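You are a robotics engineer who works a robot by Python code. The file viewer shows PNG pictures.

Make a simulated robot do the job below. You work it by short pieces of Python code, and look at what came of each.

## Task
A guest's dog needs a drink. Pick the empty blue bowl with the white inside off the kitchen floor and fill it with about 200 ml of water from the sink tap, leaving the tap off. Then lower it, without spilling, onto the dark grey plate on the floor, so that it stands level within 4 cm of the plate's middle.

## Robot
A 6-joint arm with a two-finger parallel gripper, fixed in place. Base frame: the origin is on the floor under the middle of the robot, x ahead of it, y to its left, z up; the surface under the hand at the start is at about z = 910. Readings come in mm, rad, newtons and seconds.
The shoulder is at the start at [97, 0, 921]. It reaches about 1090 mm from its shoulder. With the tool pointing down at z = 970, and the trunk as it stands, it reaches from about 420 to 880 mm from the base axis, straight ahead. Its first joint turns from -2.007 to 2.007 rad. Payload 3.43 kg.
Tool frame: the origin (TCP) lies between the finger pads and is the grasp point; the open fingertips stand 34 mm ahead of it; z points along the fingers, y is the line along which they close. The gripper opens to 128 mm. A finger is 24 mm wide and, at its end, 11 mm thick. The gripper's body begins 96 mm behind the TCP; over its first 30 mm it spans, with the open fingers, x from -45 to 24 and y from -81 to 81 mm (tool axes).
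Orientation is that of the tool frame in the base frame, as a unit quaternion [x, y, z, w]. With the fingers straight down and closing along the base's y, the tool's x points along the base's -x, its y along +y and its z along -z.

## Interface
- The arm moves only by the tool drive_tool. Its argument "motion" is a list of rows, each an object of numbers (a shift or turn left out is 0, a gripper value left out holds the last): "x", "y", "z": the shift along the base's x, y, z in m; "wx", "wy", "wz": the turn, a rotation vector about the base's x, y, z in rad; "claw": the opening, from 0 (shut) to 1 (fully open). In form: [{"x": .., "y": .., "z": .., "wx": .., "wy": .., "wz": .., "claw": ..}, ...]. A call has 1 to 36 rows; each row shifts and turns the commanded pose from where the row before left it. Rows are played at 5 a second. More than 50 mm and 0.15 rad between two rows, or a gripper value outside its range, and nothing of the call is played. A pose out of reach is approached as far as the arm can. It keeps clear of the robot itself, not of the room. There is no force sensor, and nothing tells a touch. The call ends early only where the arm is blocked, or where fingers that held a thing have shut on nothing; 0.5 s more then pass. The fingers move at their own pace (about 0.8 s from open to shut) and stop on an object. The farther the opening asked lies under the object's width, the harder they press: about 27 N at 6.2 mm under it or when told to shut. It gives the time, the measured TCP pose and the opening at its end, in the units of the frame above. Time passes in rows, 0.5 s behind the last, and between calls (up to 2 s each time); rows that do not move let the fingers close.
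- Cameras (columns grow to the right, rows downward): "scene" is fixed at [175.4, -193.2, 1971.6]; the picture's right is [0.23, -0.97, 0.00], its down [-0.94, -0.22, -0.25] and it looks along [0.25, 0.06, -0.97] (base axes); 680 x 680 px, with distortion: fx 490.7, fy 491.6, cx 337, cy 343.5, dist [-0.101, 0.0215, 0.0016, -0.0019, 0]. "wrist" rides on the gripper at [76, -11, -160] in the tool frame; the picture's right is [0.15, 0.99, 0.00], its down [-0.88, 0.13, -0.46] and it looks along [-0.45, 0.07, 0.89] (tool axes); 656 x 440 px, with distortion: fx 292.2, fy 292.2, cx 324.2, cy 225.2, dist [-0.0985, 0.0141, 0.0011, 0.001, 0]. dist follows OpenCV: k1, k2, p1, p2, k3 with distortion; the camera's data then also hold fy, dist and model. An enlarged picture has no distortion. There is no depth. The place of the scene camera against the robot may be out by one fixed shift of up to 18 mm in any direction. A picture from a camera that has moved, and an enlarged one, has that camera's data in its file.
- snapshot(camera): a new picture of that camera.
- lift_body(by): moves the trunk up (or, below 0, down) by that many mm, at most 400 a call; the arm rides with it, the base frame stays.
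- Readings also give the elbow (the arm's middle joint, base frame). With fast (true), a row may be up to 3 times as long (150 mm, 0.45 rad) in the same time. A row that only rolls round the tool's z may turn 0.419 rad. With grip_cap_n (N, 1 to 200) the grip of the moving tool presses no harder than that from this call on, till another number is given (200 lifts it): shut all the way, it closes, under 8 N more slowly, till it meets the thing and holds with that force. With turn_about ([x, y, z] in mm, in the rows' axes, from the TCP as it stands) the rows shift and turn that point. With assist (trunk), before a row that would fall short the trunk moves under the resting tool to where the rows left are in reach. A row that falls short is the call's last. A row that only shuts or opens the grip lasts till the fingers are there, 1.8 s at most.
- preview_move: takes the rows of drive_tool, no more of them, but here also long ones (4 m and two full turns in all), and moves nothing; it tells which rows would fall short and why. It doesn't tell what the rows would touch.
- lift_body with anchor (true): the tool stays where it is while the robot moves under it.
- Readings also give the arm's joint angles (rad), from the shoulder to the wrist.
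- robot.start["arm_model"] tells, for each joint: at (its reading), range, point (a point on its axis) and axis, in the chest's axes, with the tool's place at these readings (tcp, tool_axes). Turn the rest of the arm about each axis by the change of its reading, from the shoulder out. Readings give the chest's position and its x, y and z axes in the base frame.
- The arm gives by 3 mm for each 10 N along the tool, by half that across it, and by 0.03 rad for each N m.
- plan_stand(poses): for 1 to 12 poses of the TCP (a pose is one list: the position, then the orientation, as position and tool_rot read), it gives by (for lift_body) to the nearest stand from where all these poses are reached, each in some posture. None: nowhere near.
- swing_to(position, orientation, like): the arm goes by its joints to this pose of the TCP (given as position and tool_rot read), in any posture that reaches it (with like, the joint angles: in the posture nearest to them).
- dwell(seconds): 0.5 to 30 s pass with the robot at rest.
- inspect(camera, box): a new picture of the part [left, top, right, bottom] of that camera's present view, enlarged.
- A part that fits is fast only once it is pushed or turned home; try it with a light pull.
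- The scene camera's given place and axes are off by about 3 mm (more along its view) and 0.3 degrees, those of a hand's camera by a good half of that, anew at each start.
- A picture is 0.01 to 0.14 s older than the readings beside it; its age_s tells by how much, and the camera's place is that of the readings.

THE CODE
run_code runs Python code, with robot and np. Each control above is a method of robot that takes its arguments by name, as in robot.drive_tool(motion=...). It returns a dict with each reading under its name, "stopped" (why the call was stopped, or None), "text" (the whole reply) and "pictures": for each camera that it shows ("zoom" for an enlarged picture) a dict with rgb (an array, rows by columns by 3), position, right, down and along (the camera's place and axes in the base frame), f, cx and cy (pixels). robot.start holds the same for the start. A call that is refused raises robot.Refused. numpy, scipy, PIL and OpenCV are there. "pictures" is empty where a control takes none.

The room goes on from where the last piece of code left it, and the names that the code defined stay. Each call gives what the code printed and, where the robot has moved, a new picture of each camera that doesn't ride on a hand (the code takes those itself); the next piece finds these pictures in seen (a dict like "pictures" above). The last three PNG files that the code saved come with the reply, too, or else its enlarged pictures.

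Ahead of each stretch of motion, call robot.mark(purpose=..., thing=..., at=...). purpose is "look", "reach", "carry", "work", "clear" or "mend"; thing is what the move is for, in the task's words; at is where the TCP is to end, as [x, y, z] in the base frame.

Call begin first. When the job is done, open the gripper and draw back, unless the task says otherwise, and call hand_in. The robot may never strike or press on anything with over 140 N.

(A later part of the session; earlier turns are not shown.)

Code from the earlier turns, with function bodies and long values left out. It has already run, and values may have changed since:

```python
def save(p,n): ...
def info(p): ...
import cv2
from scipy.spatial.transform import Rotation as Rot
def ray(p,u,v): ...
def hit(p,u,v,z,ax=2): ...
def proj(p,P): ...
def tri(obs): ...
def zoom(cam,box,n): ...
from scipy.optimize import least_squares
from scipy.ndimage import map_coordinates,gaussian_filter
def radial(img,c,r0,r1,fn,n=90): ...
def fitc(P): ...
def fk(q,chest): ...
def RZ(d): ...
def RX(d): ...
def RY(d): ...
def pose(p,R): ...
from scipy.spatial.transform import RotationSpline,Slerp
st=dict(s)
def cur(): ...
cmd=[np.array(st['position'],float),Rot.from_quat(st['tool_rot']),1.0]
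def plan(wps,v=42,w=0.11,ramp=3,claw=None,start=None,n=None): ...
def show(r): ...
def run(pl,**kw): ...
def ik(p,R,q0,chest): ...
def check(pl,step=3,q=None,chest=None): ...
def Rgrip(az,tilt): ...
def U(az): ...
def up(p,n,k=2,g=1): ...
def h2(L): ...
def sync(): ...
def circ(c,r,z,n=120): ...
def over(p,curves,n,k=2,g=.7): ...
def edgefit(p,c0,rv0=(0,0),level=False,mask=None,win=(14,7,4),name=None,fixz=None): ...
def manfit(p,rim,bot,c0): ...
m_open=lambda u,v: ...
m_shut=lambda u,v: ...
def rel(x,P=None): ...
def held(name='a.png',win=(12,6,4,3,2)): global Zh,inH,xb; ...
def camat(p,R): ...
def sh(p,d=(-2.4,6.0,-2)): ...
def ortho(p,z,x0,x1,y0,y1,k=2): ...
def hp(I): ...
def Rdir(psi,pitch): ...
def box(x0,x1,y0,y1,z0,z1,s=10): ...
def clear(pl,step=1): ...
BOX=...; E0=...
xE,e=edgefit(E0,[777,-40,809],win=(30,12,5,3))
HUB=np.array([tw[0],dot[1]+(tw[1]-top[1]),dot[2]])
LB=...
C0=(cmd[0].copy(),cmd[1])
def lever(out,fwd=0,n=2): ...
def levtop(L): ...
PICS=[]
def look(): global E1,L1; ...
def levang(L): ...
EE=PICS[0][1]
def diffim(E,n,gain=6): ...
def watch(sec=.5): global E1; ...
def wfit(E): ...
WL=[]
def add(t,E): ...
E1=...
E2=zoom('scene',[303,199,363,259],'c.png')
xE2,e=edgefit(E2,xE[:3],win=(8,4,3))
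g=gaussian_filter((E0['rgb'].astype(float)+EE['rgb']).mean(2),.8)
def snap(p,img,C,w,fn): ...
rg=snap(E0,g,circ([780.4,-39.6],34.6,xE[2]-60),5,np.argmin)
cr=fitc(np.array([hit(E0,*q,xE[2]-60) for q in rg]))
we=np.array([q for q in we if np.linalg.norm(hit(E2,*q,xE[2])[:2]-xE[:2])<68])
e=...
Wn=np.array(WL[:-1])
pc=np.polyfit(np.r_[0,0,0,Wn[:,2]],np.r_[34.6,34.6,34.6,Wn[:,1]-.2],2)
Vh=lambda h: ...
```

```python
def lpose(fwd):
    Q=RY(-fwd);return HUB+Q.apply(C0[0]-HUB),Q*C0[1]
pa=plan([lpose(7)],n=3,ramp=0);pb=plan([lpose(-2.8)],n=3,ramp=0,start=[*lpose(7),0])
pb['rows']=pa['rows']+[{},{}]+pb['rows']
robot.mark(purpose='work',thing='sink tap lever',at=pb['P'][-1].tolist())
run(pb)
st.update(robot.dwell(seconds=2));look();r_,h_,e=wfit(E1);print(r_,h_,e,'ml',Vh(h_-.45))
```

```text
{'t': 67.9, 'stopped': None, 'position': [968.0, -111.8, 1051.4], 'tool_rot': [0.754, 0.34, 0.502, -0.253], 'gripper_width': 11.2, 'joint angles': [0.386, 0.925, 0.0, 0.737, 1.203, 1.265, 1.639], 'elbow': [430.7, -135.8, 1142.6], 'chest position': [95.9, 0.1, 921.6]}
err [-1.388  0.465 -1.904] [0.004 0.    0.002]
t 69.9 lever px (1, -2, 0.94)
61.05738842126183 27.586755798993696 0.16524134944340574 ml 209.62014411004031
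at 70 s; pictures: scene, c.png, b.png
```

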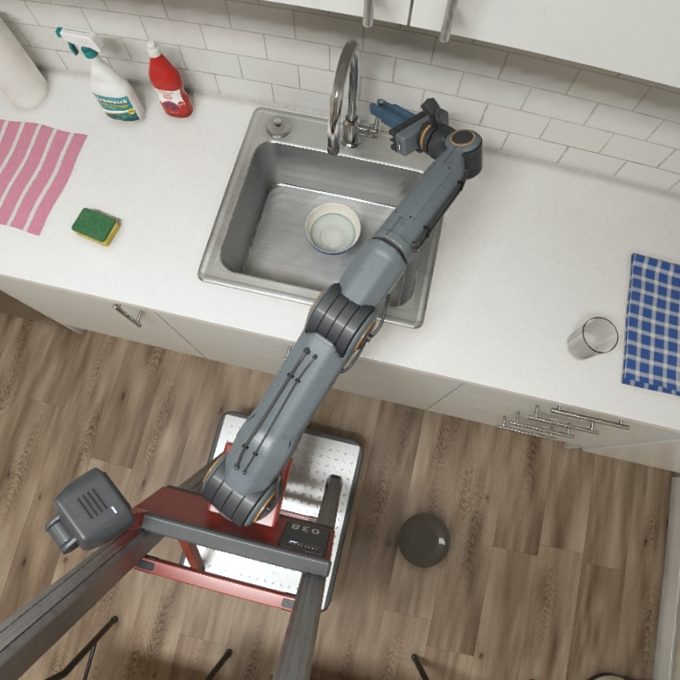

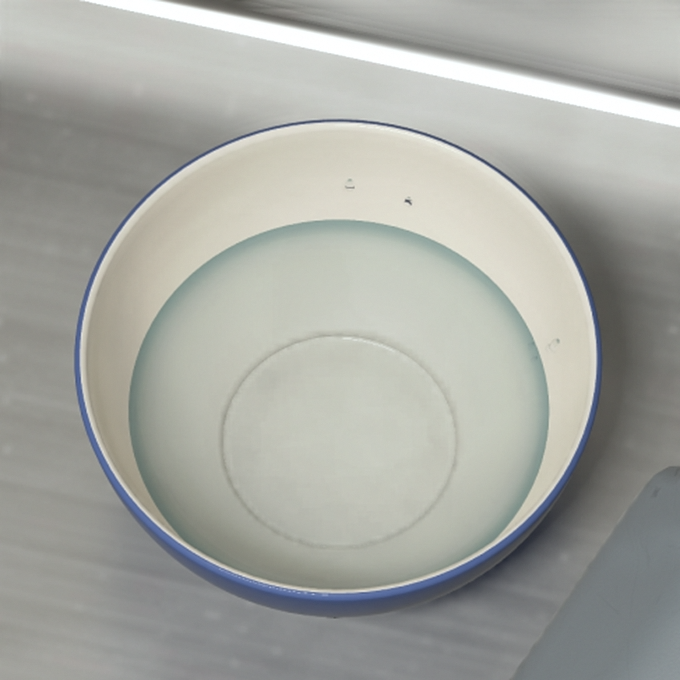

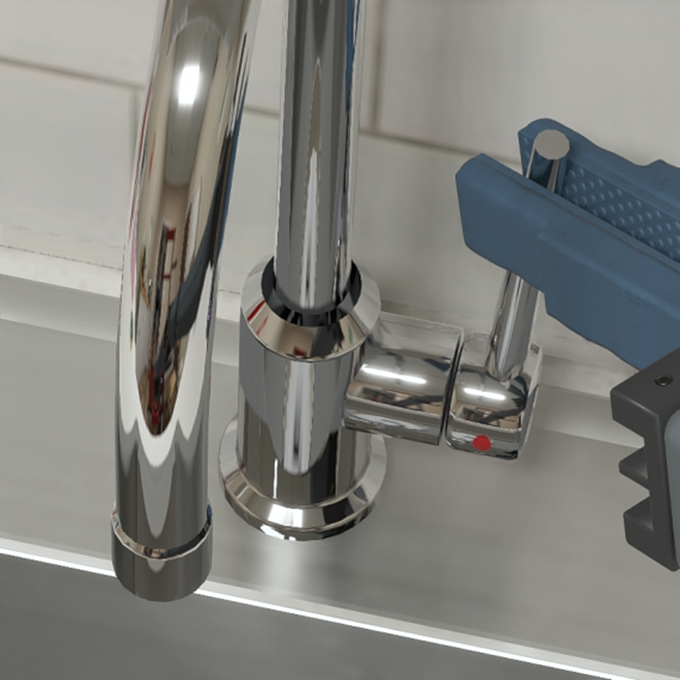

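```python
robot.mark(purpose='clear',thing='sink tap lever',at=cmd[0].tolist())
run(dict(rows=[{'claw':0.35}],P=[cmd[0]],R=[cmd[1]],claw=.35))
if st['gripper_width']<40:st.update(robot.dwell(seconds=.5))
look();lt=levtop(L1)
Rs=Rgrip(180,19.6);axs=Rs.apply([0,0,1]);pg=np.array([700.8,-34.6,803.6])
SL=Slerp([0,1],Rot.concatenate([Rs,cmd[1]]));dl=cmd[1].apply([0,0,1])
pl=plan([(cmd[0]-dl*50,cmd[1]),(np.array([825,-175,1050]),SL(.8)),([718,-95,965],SL(.3)),(pg-axs*60,Rs),(pg,Rs)],v=34,w=.12,ramp=4)
clear(pl,2);t=robot.preview_move(motion=pl['rows'])['text'];print(t)
if st['gripper_width']>40 and abs(lt[0])<3 and lt[1]<=1 and t.startswith('every'):
    robot.mark(purpose='reach',thing='blue bowl',at=pg.tolist())
    run(pl)
    Z10=zoom('wrist',[250,70,570,320],'a.png');xb,e=edgefit(Z10,[774.7,-34.4,807.7],mask=m_open,win=(10,5,3,2),name='a.png');rel(xb)
    L1=zoom('scene',LB,'b.png')
```

```text
{'t': 71.3, 'stopped': None, 'position': [969.4, -112.6, 1052.3], 'tool_rot': [0.755, 0.339, 0.502, -0.252], 'gripper_width': 44.2, 'joint angles': [0.384, 0.922, 0.0, 0.738, 1.203, 1.257, 1.641], 'elbow': [429.5, -135.8, 1144.2], 'chest position': [96.1, 0.1, 921.5]}
err [ 0.012 -0.335 -1.004] [ 0.003  0.001 -0.001]
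t 71.3 lever px (-447, 135, 0.67)
0 [ 969. -112. 1053.] spout 16 wall 11 sink 999 zmin 1028
2 [ 964. -121. 1059.] spout 26 wall 16 sink 999 zmin 1034
4 [ 927. -154. 1071.] spout 73 wall 54 sink 999 zmin 1046
6 [ 865. -171. 1061.] spout 108 wall 116 sink 999 zmin 1033
8 [ 805. -172. 1042.] spout 112 wall 177 sink 999 zmin 1007
10 [ 764. -146. 1016.] spout 118 wall 219 sink 999 zmin 976
12 [ 732. -112.  984.] spout 83 wall 252 sink 999 zmin 940
14 [706. -78. 944.] spout 68 wall 279 sink 123 zmin 899
16 [686. -44. 895.] spout 75 wall 300 sink 74 zmin 851
18 [686. -35. 834.] spout 116 wall 300 sink 15 zmin 791
20 [700. -35. 805.] spout 117 wall 286 sink 19 zmin 761
every row is in reach
at 71 s; pictures: scene, c.png, b.png
```

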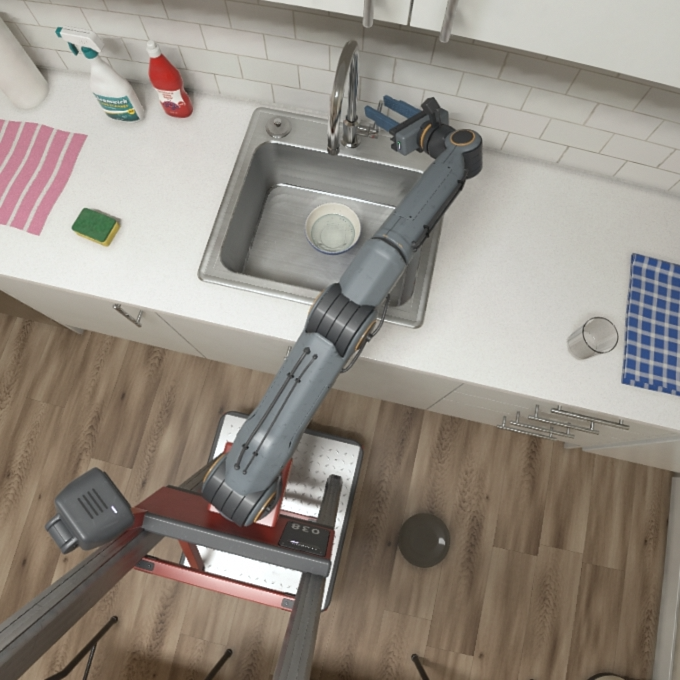

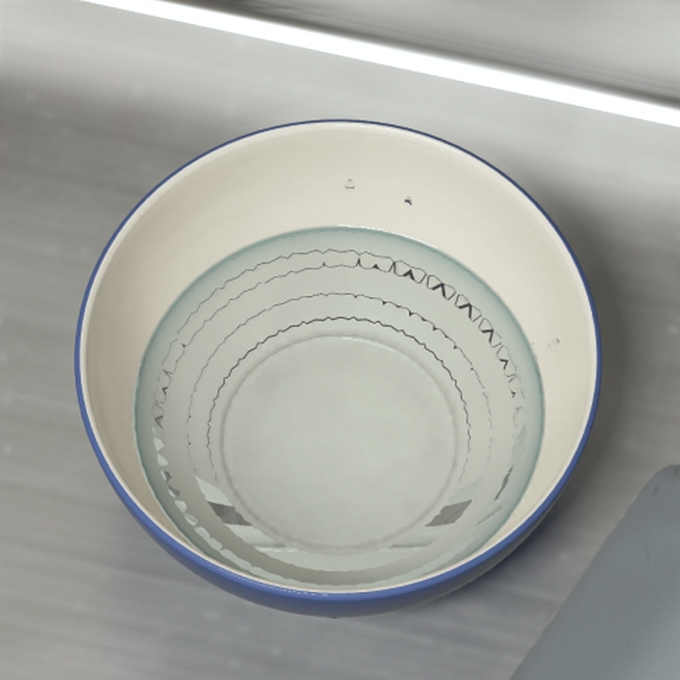

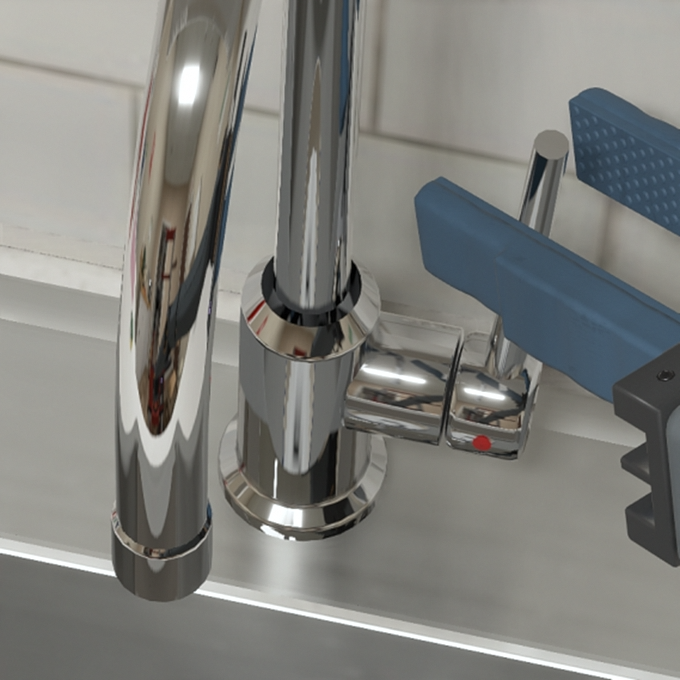

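```python
r_,h_,e=wfit(E1);print(r_,h_,e,'ml',Vh(h_-.45))
robot.mark(purpose='reach',thing='blue bowl',at=pg.tolist())
run(pl)
Z10=zoom('wrist',[250,70,570,320],'a.png');xb,e=edgefit(Z10,[774.7,-34.4,807.7],mask=m_open,win=(10,5,3,2),name='a.png');rel(xb)
L1=zoom('scene',LB,'b.png')
```

```text
59.63780217946957 26.251087630385797 0.1969613028208954 ml 194.2981719454919
{'t': 76.4, 'stopped': None, 'position': [699.7, -34.5, 802.4], 'tool_rot': [0.696, 0.697, 0.121, 0.122], 'gripper_width': 44.2, 'joint angles': [0.065, 0.361, 0.0, 1.969, 0.049, 0.466, 1.463], 'elbow': [284.3, -13.4, 1300.2], 'chest position': [96.0, 0.1, 921.5]}
err [-1.1  0.1 -1.2] [-0.002 -0.003  0.001]
bowl [775.983 -35.841 808.276   0.009  -0.003] | in tool [-1.4 73.8 20.3] rel tilt 19.6 side -0.6 | world tilt 0.5
at 76 s; pictures: scene, a.png, b.png
```

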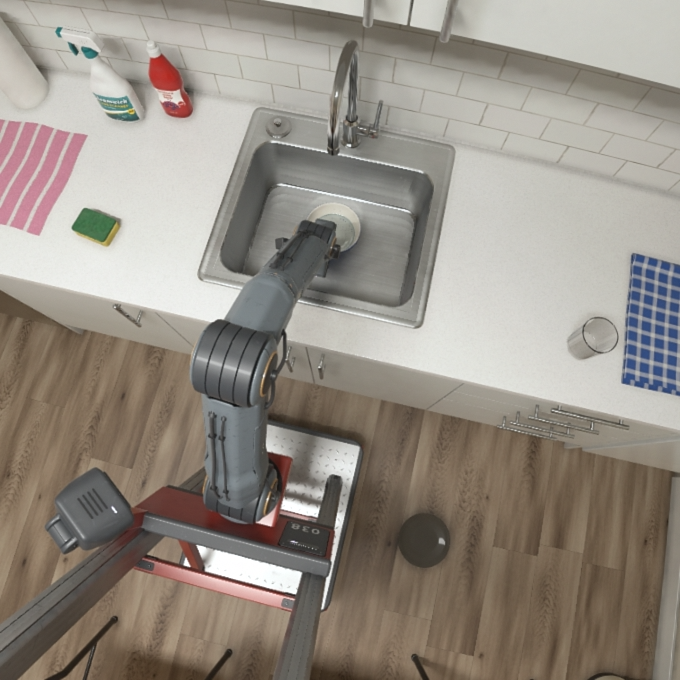

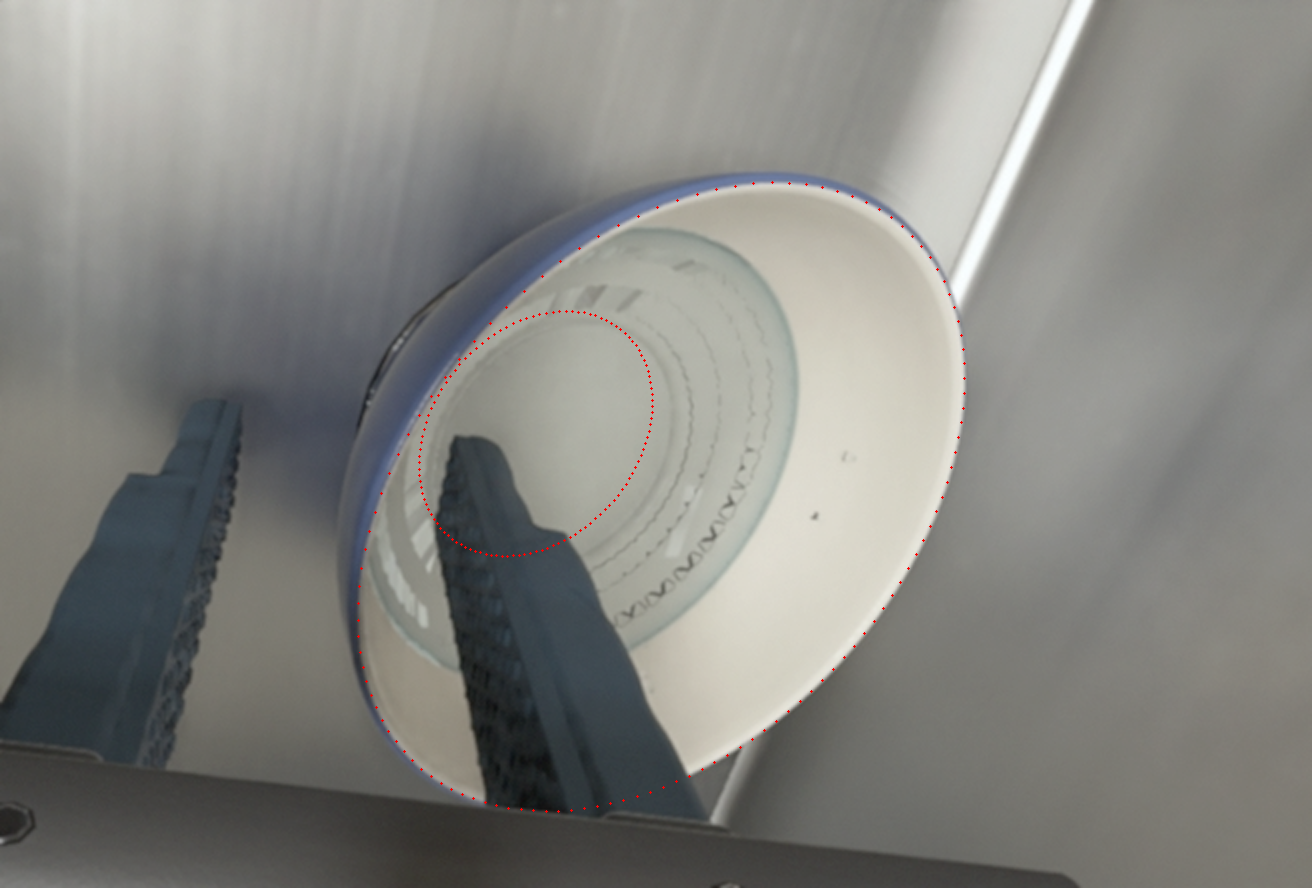

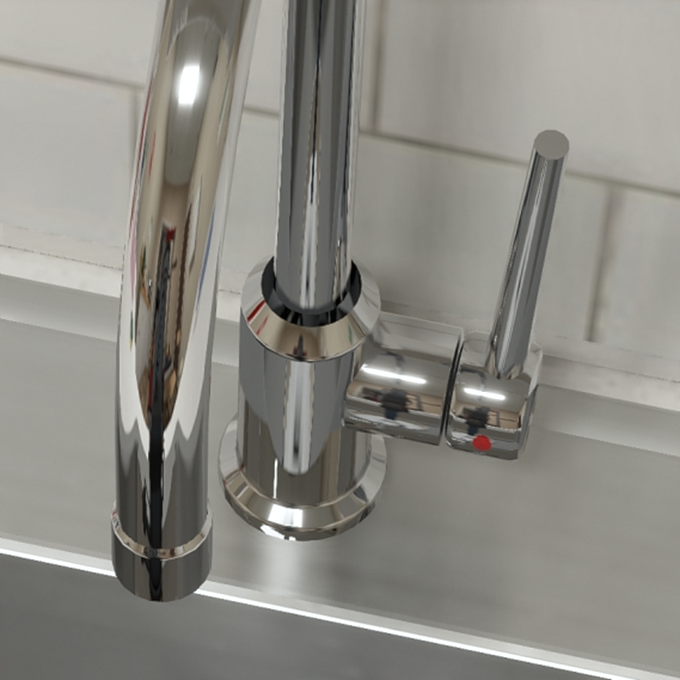

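```python
d=np.array([1.2,0,.8])
robot.mark(purpose='reach',thing='blue bowl',at=(cmd[0]+d).tolist())
run(dict(rows=[{'x':d[0]/1e3,'z':d[2]/1e3},{'claw':0.0},{},{}],P=[cmd[0]+d],R=[cmd[1]],claw=0))
st.update(robot.dwell(seconds=1));held('a.png')
if 10<st['gripper_width']<16:
    pl=plan([(cmd[0]+[0,0,14],Rgrip(180,20.2))],n=8,ramp=2)
    robot.mark(purpose='carry',thing='blue bowl',at=pl['P'][-1].tolist())
    run(pl);held('b.png');Zt=Zh
    st.update(robot.dwell(seconds=1.5));held('c.png')
```

```text
{'t': 77.9, 'stopped': None, 'position': [701.9, -35.8, 803.8], 'tool_rot': [0.697, 0.696, 0.122, 0.123], 'gripper_width': 13.1, 'joint angles': [0.065, 0.363, 0.0, 1.967, 0.049, 0.464, 1.466], 'elbow': [283.0, -13.3, 1300.0], 'chest position': [96.1, 0.1, 921.5]}
err [-0.1 -1.2 -0.6] [-0.001 -0.006 -0.002]
bowl [775.162 -35.943 806.536   0.005  -0.002] | in tool [-0.  69.7 22.4] rel tilt 19.8 side -0.3 | world tilt 0.3
res 0.088 width 13.1
{'t': 81.1, 'stopped': None, 'position': [701.4, -34.3, 816.0], 'tool_rot': [0.695, 0.697, 0.124, 0.124], 'gripper_width': 13.1, 'joint angles': [0.068, 0.34, 0.0, 1.965, 0.052, 0.485, 1.457], 'elbow': [275.9, -13.0, 1303.7], 'chest position': [96.2, 0.1, 921.5]}
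err [-0.6  0.3 -2.4] [-0.    -0.     0.003]
bowl [774.484 -34.802 820.9     0.005  -0.004] | in tool [-0.7 70.3 20.6] rel tilt 20.0 side -0.3 | world tilt 0.3
res 0.049 width 13.1
bowl [774.607 -34.668 820.942   0.005  -0.003] | in tool [-0.7 70.2 20.8] rel tilt 20.2 side -0.3 | world tilt 0.3
res 0.054 width 13.1
at 83 s; pictures: scene, a.png, b.png, c.png
```

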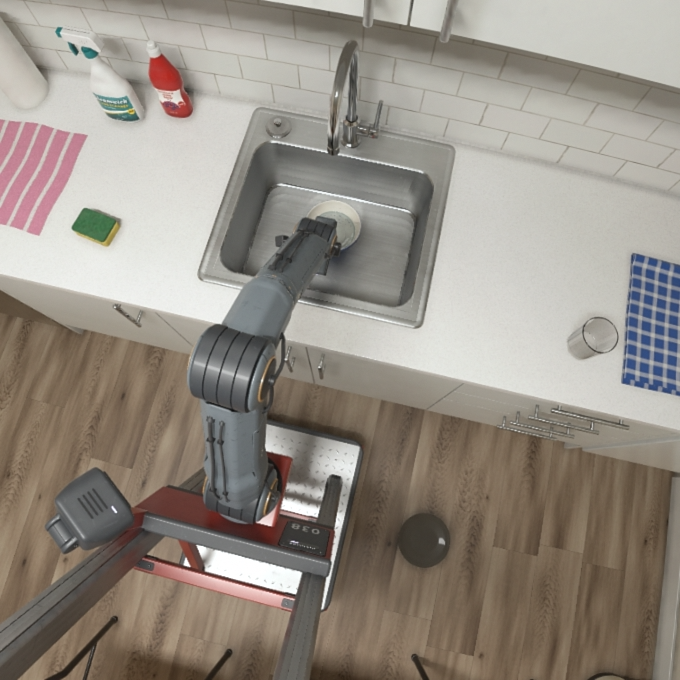

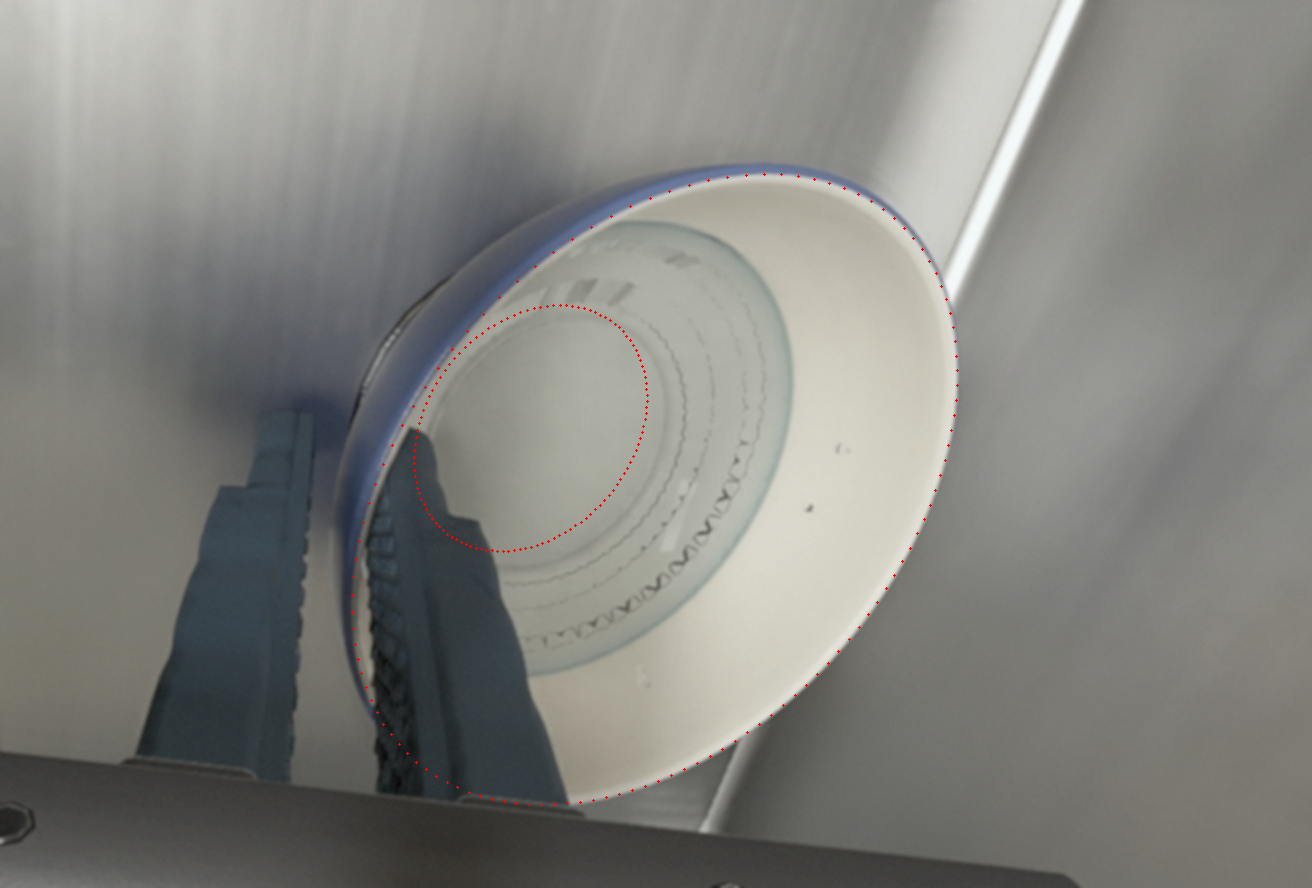

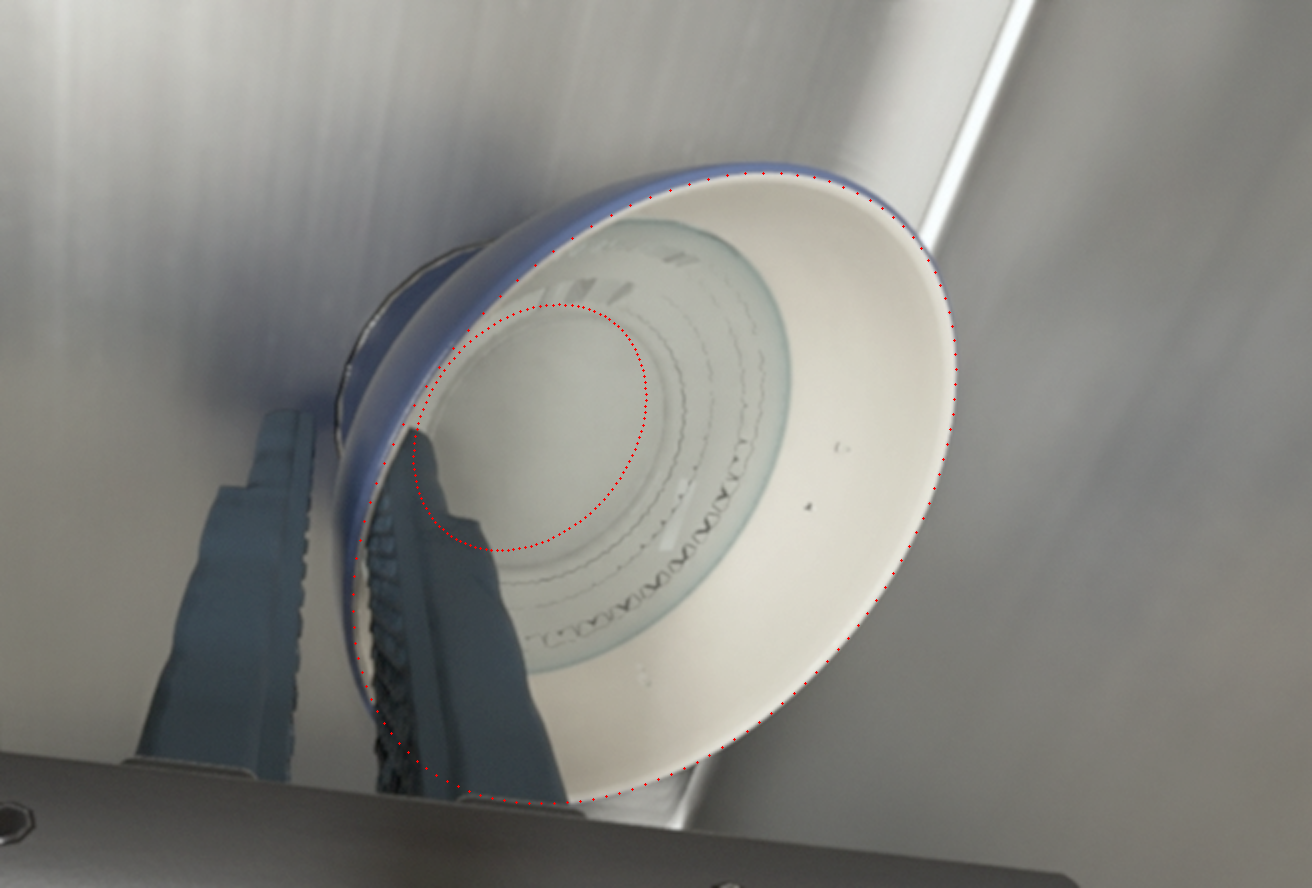

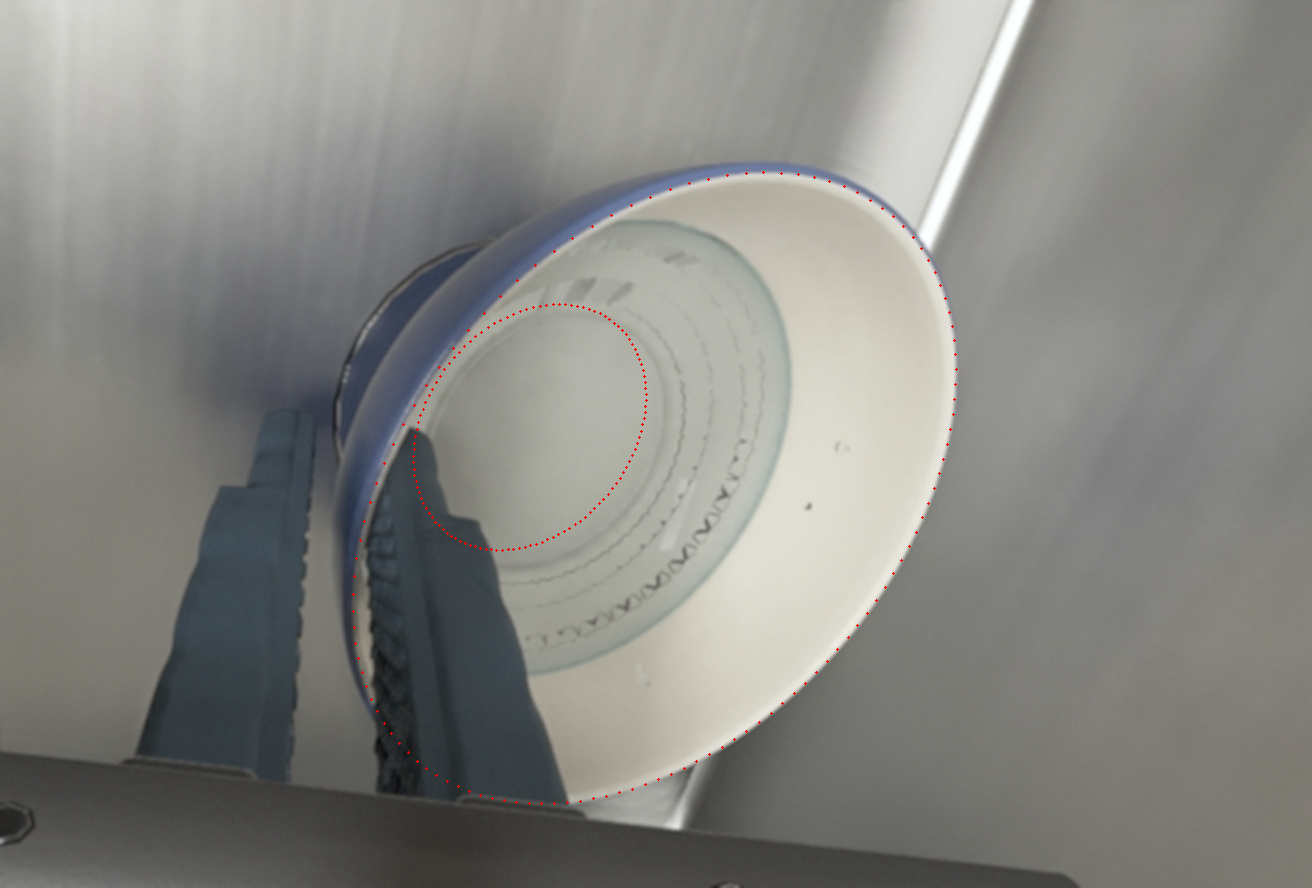

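```python
def spot(Z):
    g=Z['rgb'].astype(float).mean(2)[243:264,394:415];w=np.clip(np.median(g)-g-12,0,None);yy,xx=np.indices(g.shape);return np.array([(w*xx).sum(),(w*yy).sum()])/w.sum()
s0,s1=spot(Zt),spot(Zh);st.update(robot.dwell(seconds=2));held();print(s0,s1,spot(Zh))
TI=20.2;PC=np.array([4,-571,0.]);AF=278
pA=plan([([690,-42,905],Rgrip(180,TI)),([630,-125,1008],Rgrip(183,TI)),([460,-345,1030],Rgrip(195,TI)),([235,-505,1030],Rgrip(212,TI))],v=30,ramp=7)
pB=plan([([110,-585,900],Rgrip(235,TI)),([35,-632,660],Rgrip(265,TI)),(PC+U(AF)*74+[0,0,430],Rgrip(AF,TI))],v=25,w=.065,ramp=7,start=[pA['P'][-1],pA['R'][-1],0])
for p_ in(pA,pB):
    cen=p_['P']+p_['R'].apply([0,70.5,22]);print(len(p_['rows']),'max acc',np.linalg.norm(np.diff(cen,2,axis=0),axis=1).max()/.04/1e3)
q=check(pA,5);q=check(pB,5,q);clear(pA,3)
print((pB['P']+pB['R'].apply([0,70.5,22]))[::3].round())
pC=plan([(PC+U(AF)*74+[0,0,65],Rgrip(AF,TI))],start=[pB['P'][-1]-[0,0,300],pB['R'][-1],0]);check(pC,9,q,[96,0,621.5])
print(robot.preview_move(motion=pA['rows'])['text'])
def coarse(pl,k):
    I=list(range(0,len(pl['P'])-1,k))+[len(pl['P'])-1]
    return [dict(zip(('x','y','z','wx','wy','wz'),map(float,[*(pl['P'][j]-pl['P'][i])/1e3,*(pl['R'][j]*pl['R'][i].inv()).as_rotvec()]))) for i,j in zip(I,I[1:])]
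print(robot.preview_move(motion=coarse(pA,3)+coarse(pB,3))['text'])
print(robot.preview_move(motion=coarse(pA,3)+coarse(pB,3)+[{'z':-.362}])['text'])
print(robot.plan_stand(poses=[pose(pC['P'][-1],pC['R'][-1])])['text'])
```

```text
bowl [774.655 -34.655 820.895   0.005  -0.004] | in tool [-0.7 70.2 20.9] rel tilt 20.2 side -0.3 | world tilt 0.3
res 0.062 width 13.1
[ 9.869 10.025] [9.93  9.902] [9.873 9.901]
34 max acc 0.2124362188158277
35 max acc 0.1365282357216125
0 [702. -35. 818.] [0.07 0.34 1.96 0.05 0.49 1.47] elb [ 276.  -12. 1303.] wr [ 615.  -35. 1054.] 0.0
5 [698. -37. 866.] [0.07 0.27 1.93 0.04 0.59 1.47] elb [ 248.  -11. 1315.] wr [ 611.  -37. 1101.] 0.0
10 [654. -91. 987.] [0.2  0.08 1.86 0.1  0.86 1.29] elb [ 169.  -14. 1337.] wr [ 567.  -93. 1222.] 0.0
15 [ 573. -206. 1021.] [ 0.51 -0.02  1.89  0.24  0.99  0.84] elb [ 125.  -16. 1342.] wr [ 487. -216. 1257.] 0.0
20 [ 483. -322. 1030.] [0.85 0.   1.85 0.34 1.14 0.37] elb [ 123.  -31. 1342.] wr [ 398. -342. 1265.] 0.0
25 [ 372. -419. 1030.] [ 1.16  0.08  1.75  0.37  1.31 -0.06] elb [ 126.  -69. 1337.] wr [ 292. -451. 1266.] 0.0
30 [ 258. -492. 1030.] [ 1.41  0.2   1.6   0.33  1.47 -0.42] elb [ 116. -124. 1325.] wr [ 184. -536. 1266.] 0.0
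34 [ 235. -505. 1030.] [ 1.45  0.23  1.57  0.32  1.5  -0.49] elb [ 112. -135. 1321.] wr [ 161. -551. 1266.] 0.0
0 [ 235. -505. 1030.] [ 1.45  0.23  1.57  0.32  1.5  -0.49] elb [ 112. -135. 1321.] wr [ 161. -551. 1266.] 0.0
5 [ 206. -523. 1009.] [ 1.5   0.29  1.54  0.3   1.51 -0.61] elb [ 107. -159. 1312.] wr [ 137. -575. 1245.] 0.0
10 [ 130. -572.  932.] [ 1.61  0.48  1.44  0.21  1.5  -0.95] elb [  88. -231. 1275.] wr [  74. -639. 1167.] 0.0
15 [  77. -606.  826.] [ 1.65  0.68  1.38  0.12  1.42 -1.27] elb [  73. -295. 1222.] wr [  42. -685. 1062.] 0.0
20 [  44. -627.  710.] [ 1.66  0.88  1.31  0.03  1.3  -1.51] elb [  64. -349. 1157.] wr [  29. -712.  946.] 0.0
25 [  25. -638.  589.] [ 1.67  1.09  1.23 -0.04  1.18 -1.65] elb [  58. -389. 1079.] wr [  26. -724.  825.] 0.0
30 [  15. -644.  470.] [ 1.67  1.32  1.07 -0.08  1.1  -1.73] elb [  56. -415.  985.] wr [  25. -730.  705.] 0.0
35 [  14. -644.  430.] [ 1.67  1.41  1.   -0.09  1.08 -1.75] elb [  56. -419.  949.] wr [  26. -730.  666.] 0.0
0 [702. -35. 818.] spout 113 wall 284 sink 23 zmin 775
3 [701. -35. 830.] spout 110 wall 285 sink 29 zmin 787
6 [693. -40. 892.] spout 72 wall 293 sink 81 zmin 848
9 [666. -73. 967.] spout 71 wall 320 sink 999 zmin 923
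12 [ 623. -134. 1010.] spout 129 wall 361 sink 999 zmin 966
15 [ 573. -206. 1021.] spout 211 wall 409 sink 999 zmin 978
18 [ 520. -277. 1028.] spout 297 wall 459 sink 999 zmin 984
21 [ 462. -343. 1030.] spout 385 wall 515 sink 999 zmin 986
24 [ 396. -401. 1030.] spout 473 wall 579 sink 999 zmin 986
27 [ 324. -453. 1030.] spout 562 wall 648 sink 999 zmin 986
30 [ 258. -492. 1030.] spout 639 wall 712 sink 999 zmin 986
33 [ 235. -505. 1030.] spout 665 wall 734 sink 999 zmin 986
[[ 298. -466. 1034.]
 [ 290. -469. 1029.]
 [ 249. -487. 1000.]
 [ 194. -509.  953.]
 [ 147. -526.  895.]
 [ 108. -538.  830.]
 [  74. -548.  761.]
 [  48. -556.  690.]
 [  31. -562.  617.]
 [  16. -567.  544.]
 [   7. -571.  474.]
 [   4. -571.  437.]]
0 [  14. -644.  130.] [ 1.67  1.41  1.   -0.09  1.08 -1.75] elb [  56. -419.  649.] wr [  26. -730.  366.] 0.0
5 [  14. -644.   65.] [ 1.67  1.56  0.84 -0.09  1.08 -1.75] elb [  56. -418.  583.] wr [  26. -730.  301.] 0.0
every row is in reach
every row is in reach
would fall short: row 25 (row 25: the arm is stretched; short by 203.0 mm and 0.0 rad; the last pose is in reach with the trunk moved by -400.0 mm; with assist the robot looks for a place from which the rows are in reach)
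by: -400.0
at 85 s; pictures: scene, a.png
```

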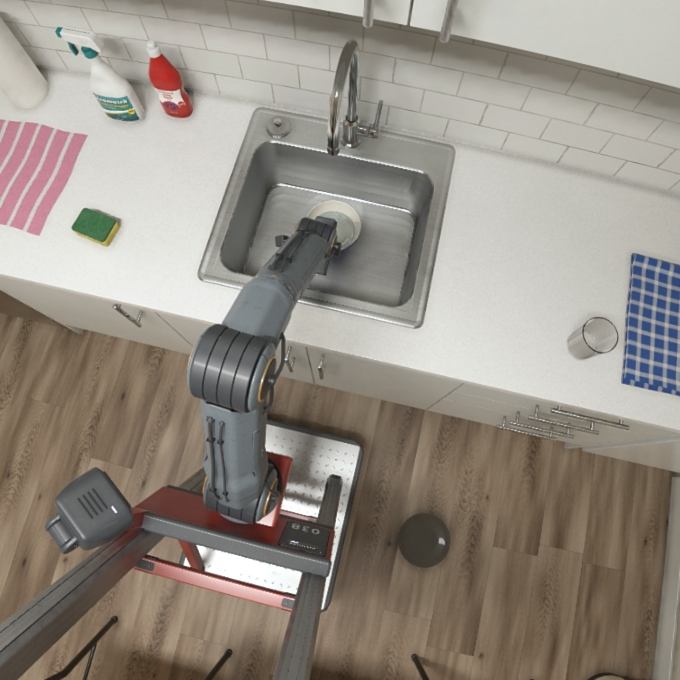

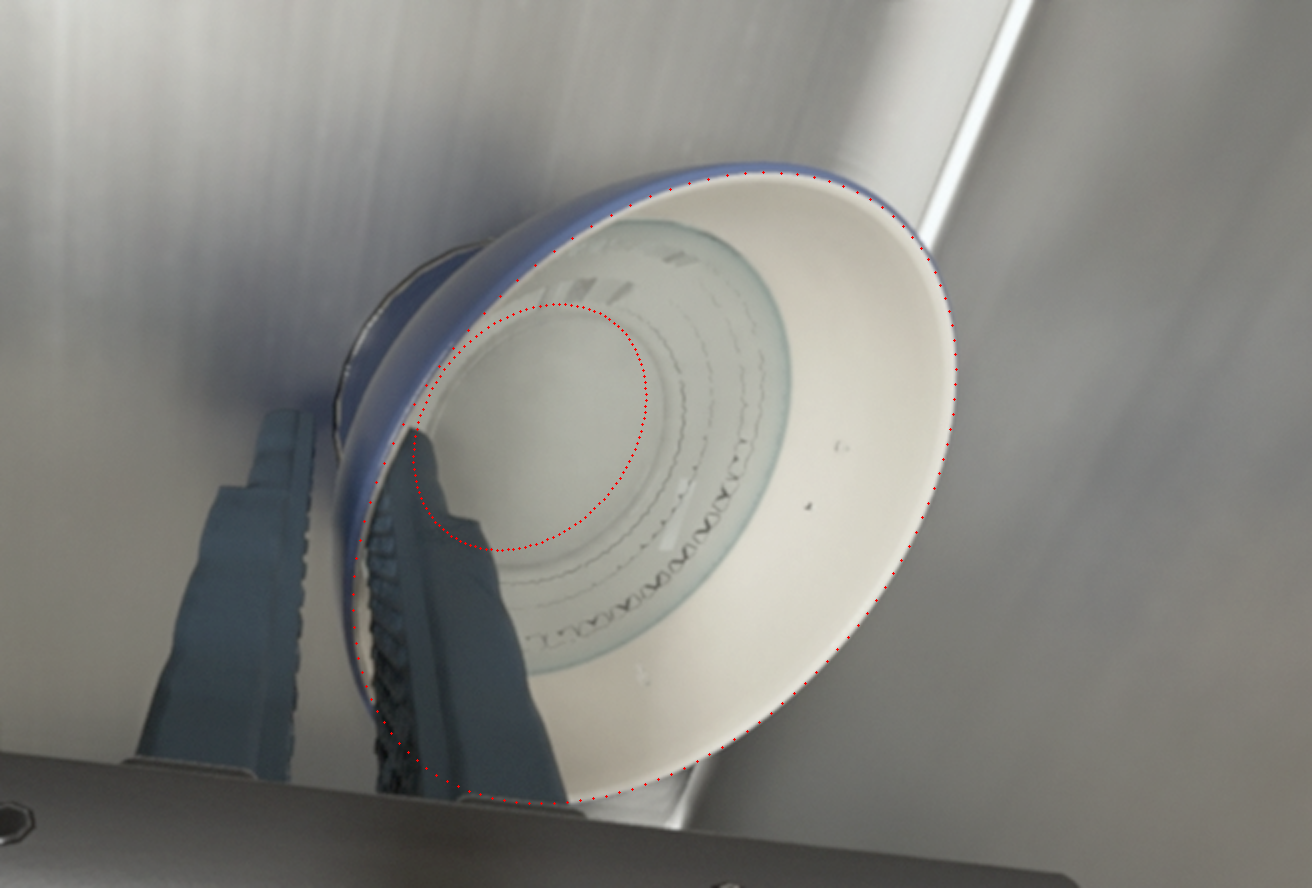

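```python
PF=PC+U(AF)*74+[0,0,70]
robot.mark(purpose='carry',thing='blue bowl',at=PF.tolist())
run(pA);held();print(spot(Zh))
```

```text
{'t': 91.9, 'stopped': None, 'position': [234.4, -505.0, 1026.0], 'tool_rot': [0.476, 0.861, 0.156, 0.086], 'gripper_width': 13.1, 'joint angles': [1.456, 0.234, 0.0, 1.573, 0.323, 1.496, -0.496], 'elbow': [112.9, -136.0, 1320.3], 'chest position': [96.1, -0.1, 921.5]}
err [-0.6  0.  -4. ] [ 0.003 -0.005  0.002]
bowl [ 299.466 -466.683 1029.44     0.005   -0.003] | in tool [-2.2 71.9 23.2] rel tilt 20.2 side -0.2 | world tilt 0.3
res 0.084 width 13.1
[9.922 9.71 ]
at 92 s; pictures: scene, a.png
```

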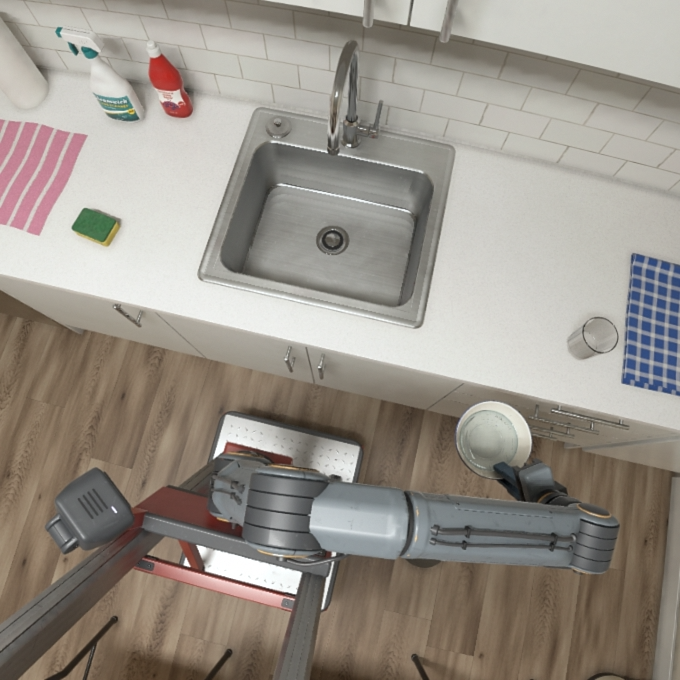

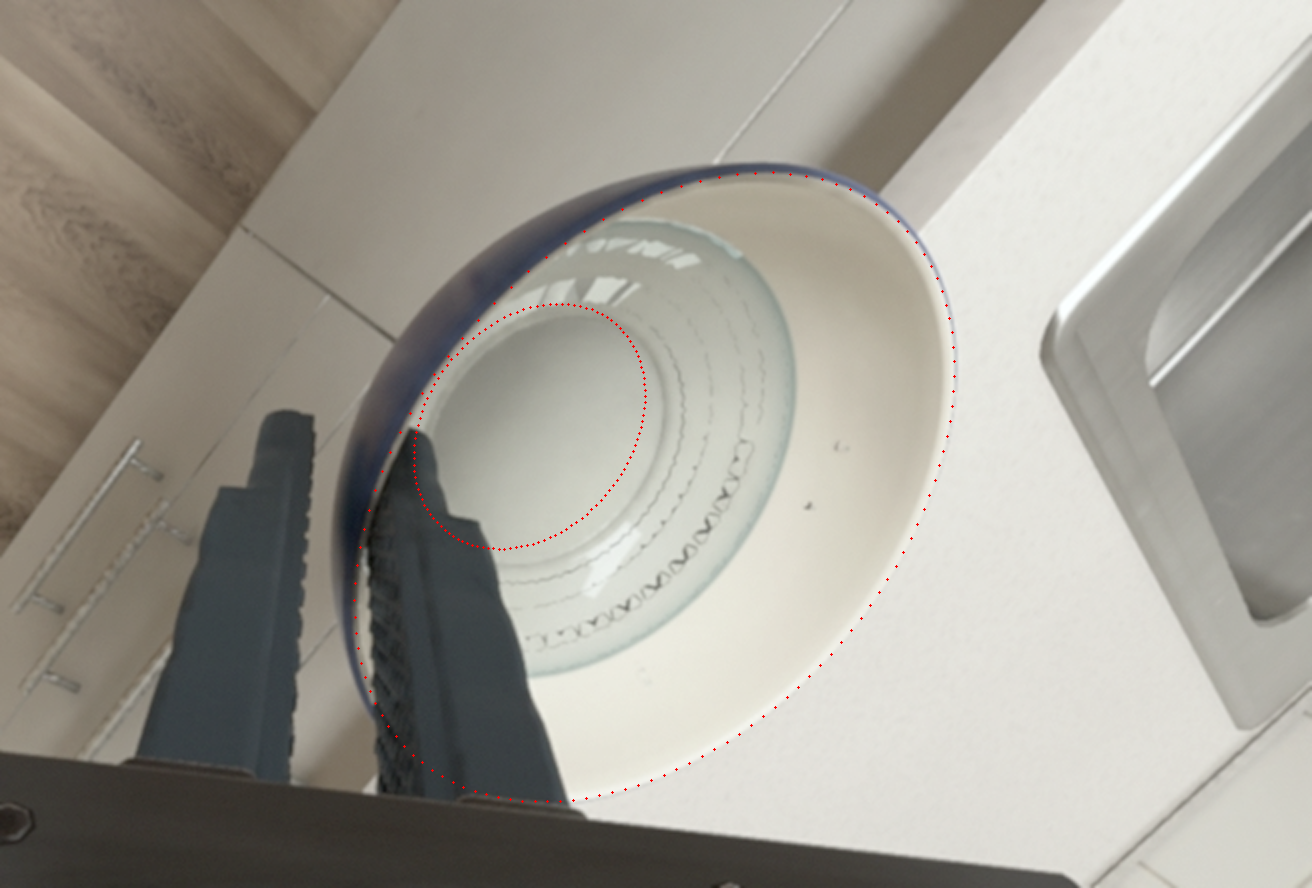

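```python
pB=plan([([110,-585,915],Rgrip(235,TI)),([35,-632,700],Rgrip(265,TI)),(PC+U(AF)*74+[0,0,480],Rgrip(AF,TI))],v=25,w=.065,ramp=7)
t=robot.preview_move(motion=pB['rows'])['text'];print(len(pB['rows']),t)
if t.startswith('every'):
    robot.mark(purpose='carry',thing='blue bowl',at=PF.tolist())
    run(pB);held();print(spot(Zh))
    W7=robot.snapshot(camera='wrist')['pictures']['wrist'];up(W7,'b.png',2,.8)
```

```text
33 every row is in reach
{'t': 99.3, 'stopped': None, 'position': [13.9, -645.6, 479.2], 'tool_rot': [-0.071, 0.982, 0.175, -0.011], 'gripper_width': 13.1, 'joint angles': [1.669, 1.304, 0.0, 1.082, -0.087, 1.101, -1.759], 'elbow': [58.3, -415.0, 988.9], 'chest position': [96.0, -0.1, 921.5]}
err [-0.399 -1.32  -0.8  ] [ 0.    -0.003  0.004]
bowl [   2.856 -569.235  482.523    0.005   -0.001] | in tool [-0.  73.6 23.5] rel tilt 19.9 side -0.1 | world tilt 0.3
res 0.067 width 13.1
[10.168  9.304]
at 99 s; pictures: scene, a.png, b.png
```

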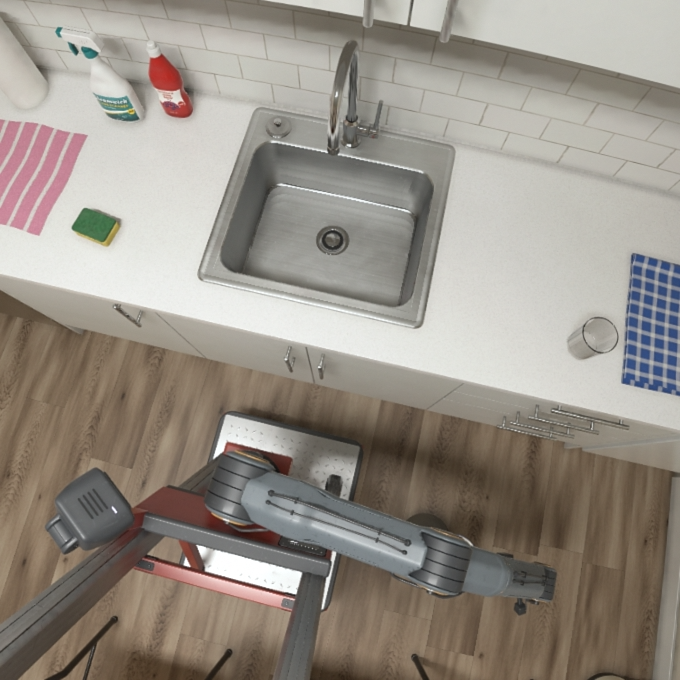

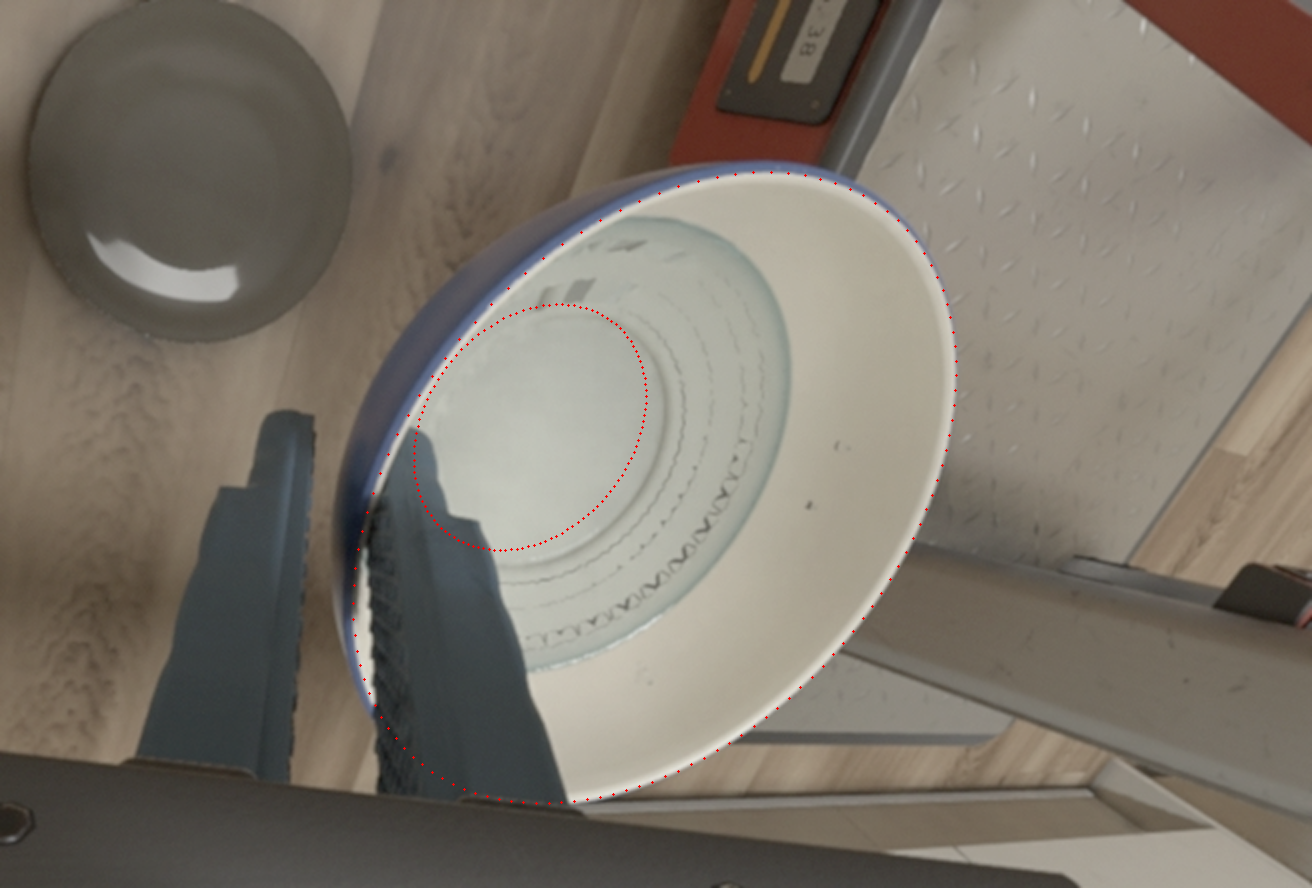

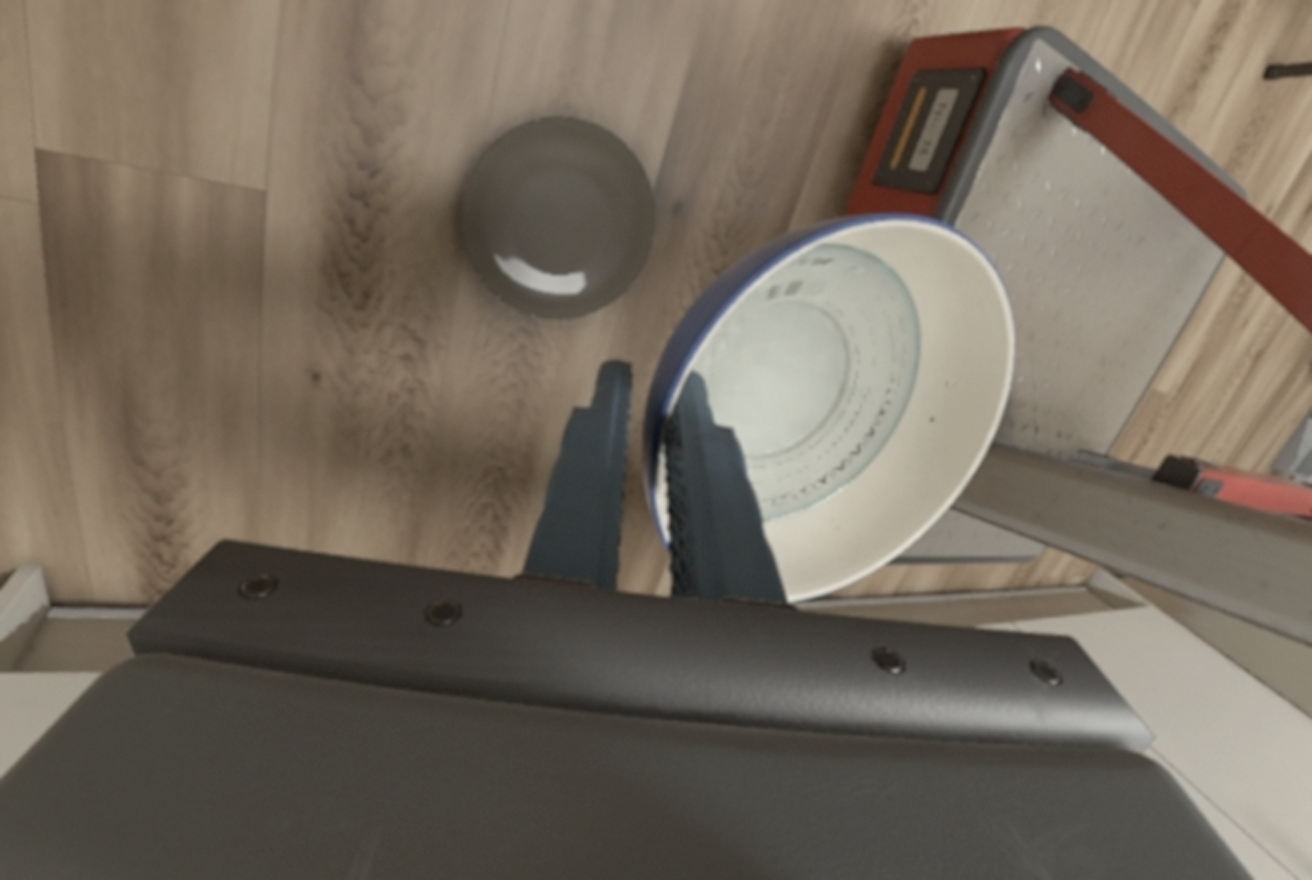

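```python
print('plate',fitc(np.array([hit(W7,*q,19) for q in h2([(558,115),(459,215),(558,318),(655,217),(627,146),(488,144),(489,288),(627,288)])])))
robot.mark(purpose='carry',thing='blue bowl',at=PF.tolist())
r=robot.lift_body(by=-350);st.update(r);show(r);print(r['text'])
cmd[0]=cur()[0];held();print(spot(Zh))
W8=robot.snapshot(camera='wrist')['pictures']['wrist'];up(W8,'b.png',2,.8)
```

```text
plate (array([  -1.303, -570.589,   98.957]), np.float64(0.5725959828062925))
{'t': 105.7, 'stopped': None, 'position': [15.2, -644.5, 128.9], 'tool_rot': [-0.071, 0.982, 0.174, -0.011], 'gripper_width': 13.1, 'joint angles': [1.796, 1.346, 0.0, 0.998, -0.133, 1.133, -1.864], 'elbow': [98.8, -408.1, 631.1], 'chest position': [192.2, 0.0, 573.8]}
t: 105.7
position: [15.2, -644.5, 128.9]
tool_rot: [-0.071, 0.982, 0.174, -0.011]
gripper_width: 13.1
joint angles: [1.796, 1.346, 0.0, 0.998, -0.133, 1.133, -1.864]
elbow: [98.8, -408.1, 631.1]
trunk travel left (down, up): [-86.0, 704.0]
chest position: [192.2, 0.0, 573.8]
chest axes: [[1.0, 0.0, 0.0], [0.0, 1.0, 0.0003], [0.0, -0.0003, 1.0]]
bowl [   3.935 -567.6    131.392    0.002    0.003] | in tool [ 0.1 73.9 24.3] rel tilt 20.0 side -0.3 | world tilt 0.2
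res 0.047 width 13.1
[9.855 9.873]
at 106 s; pictures: scene, a.png, b.png
```

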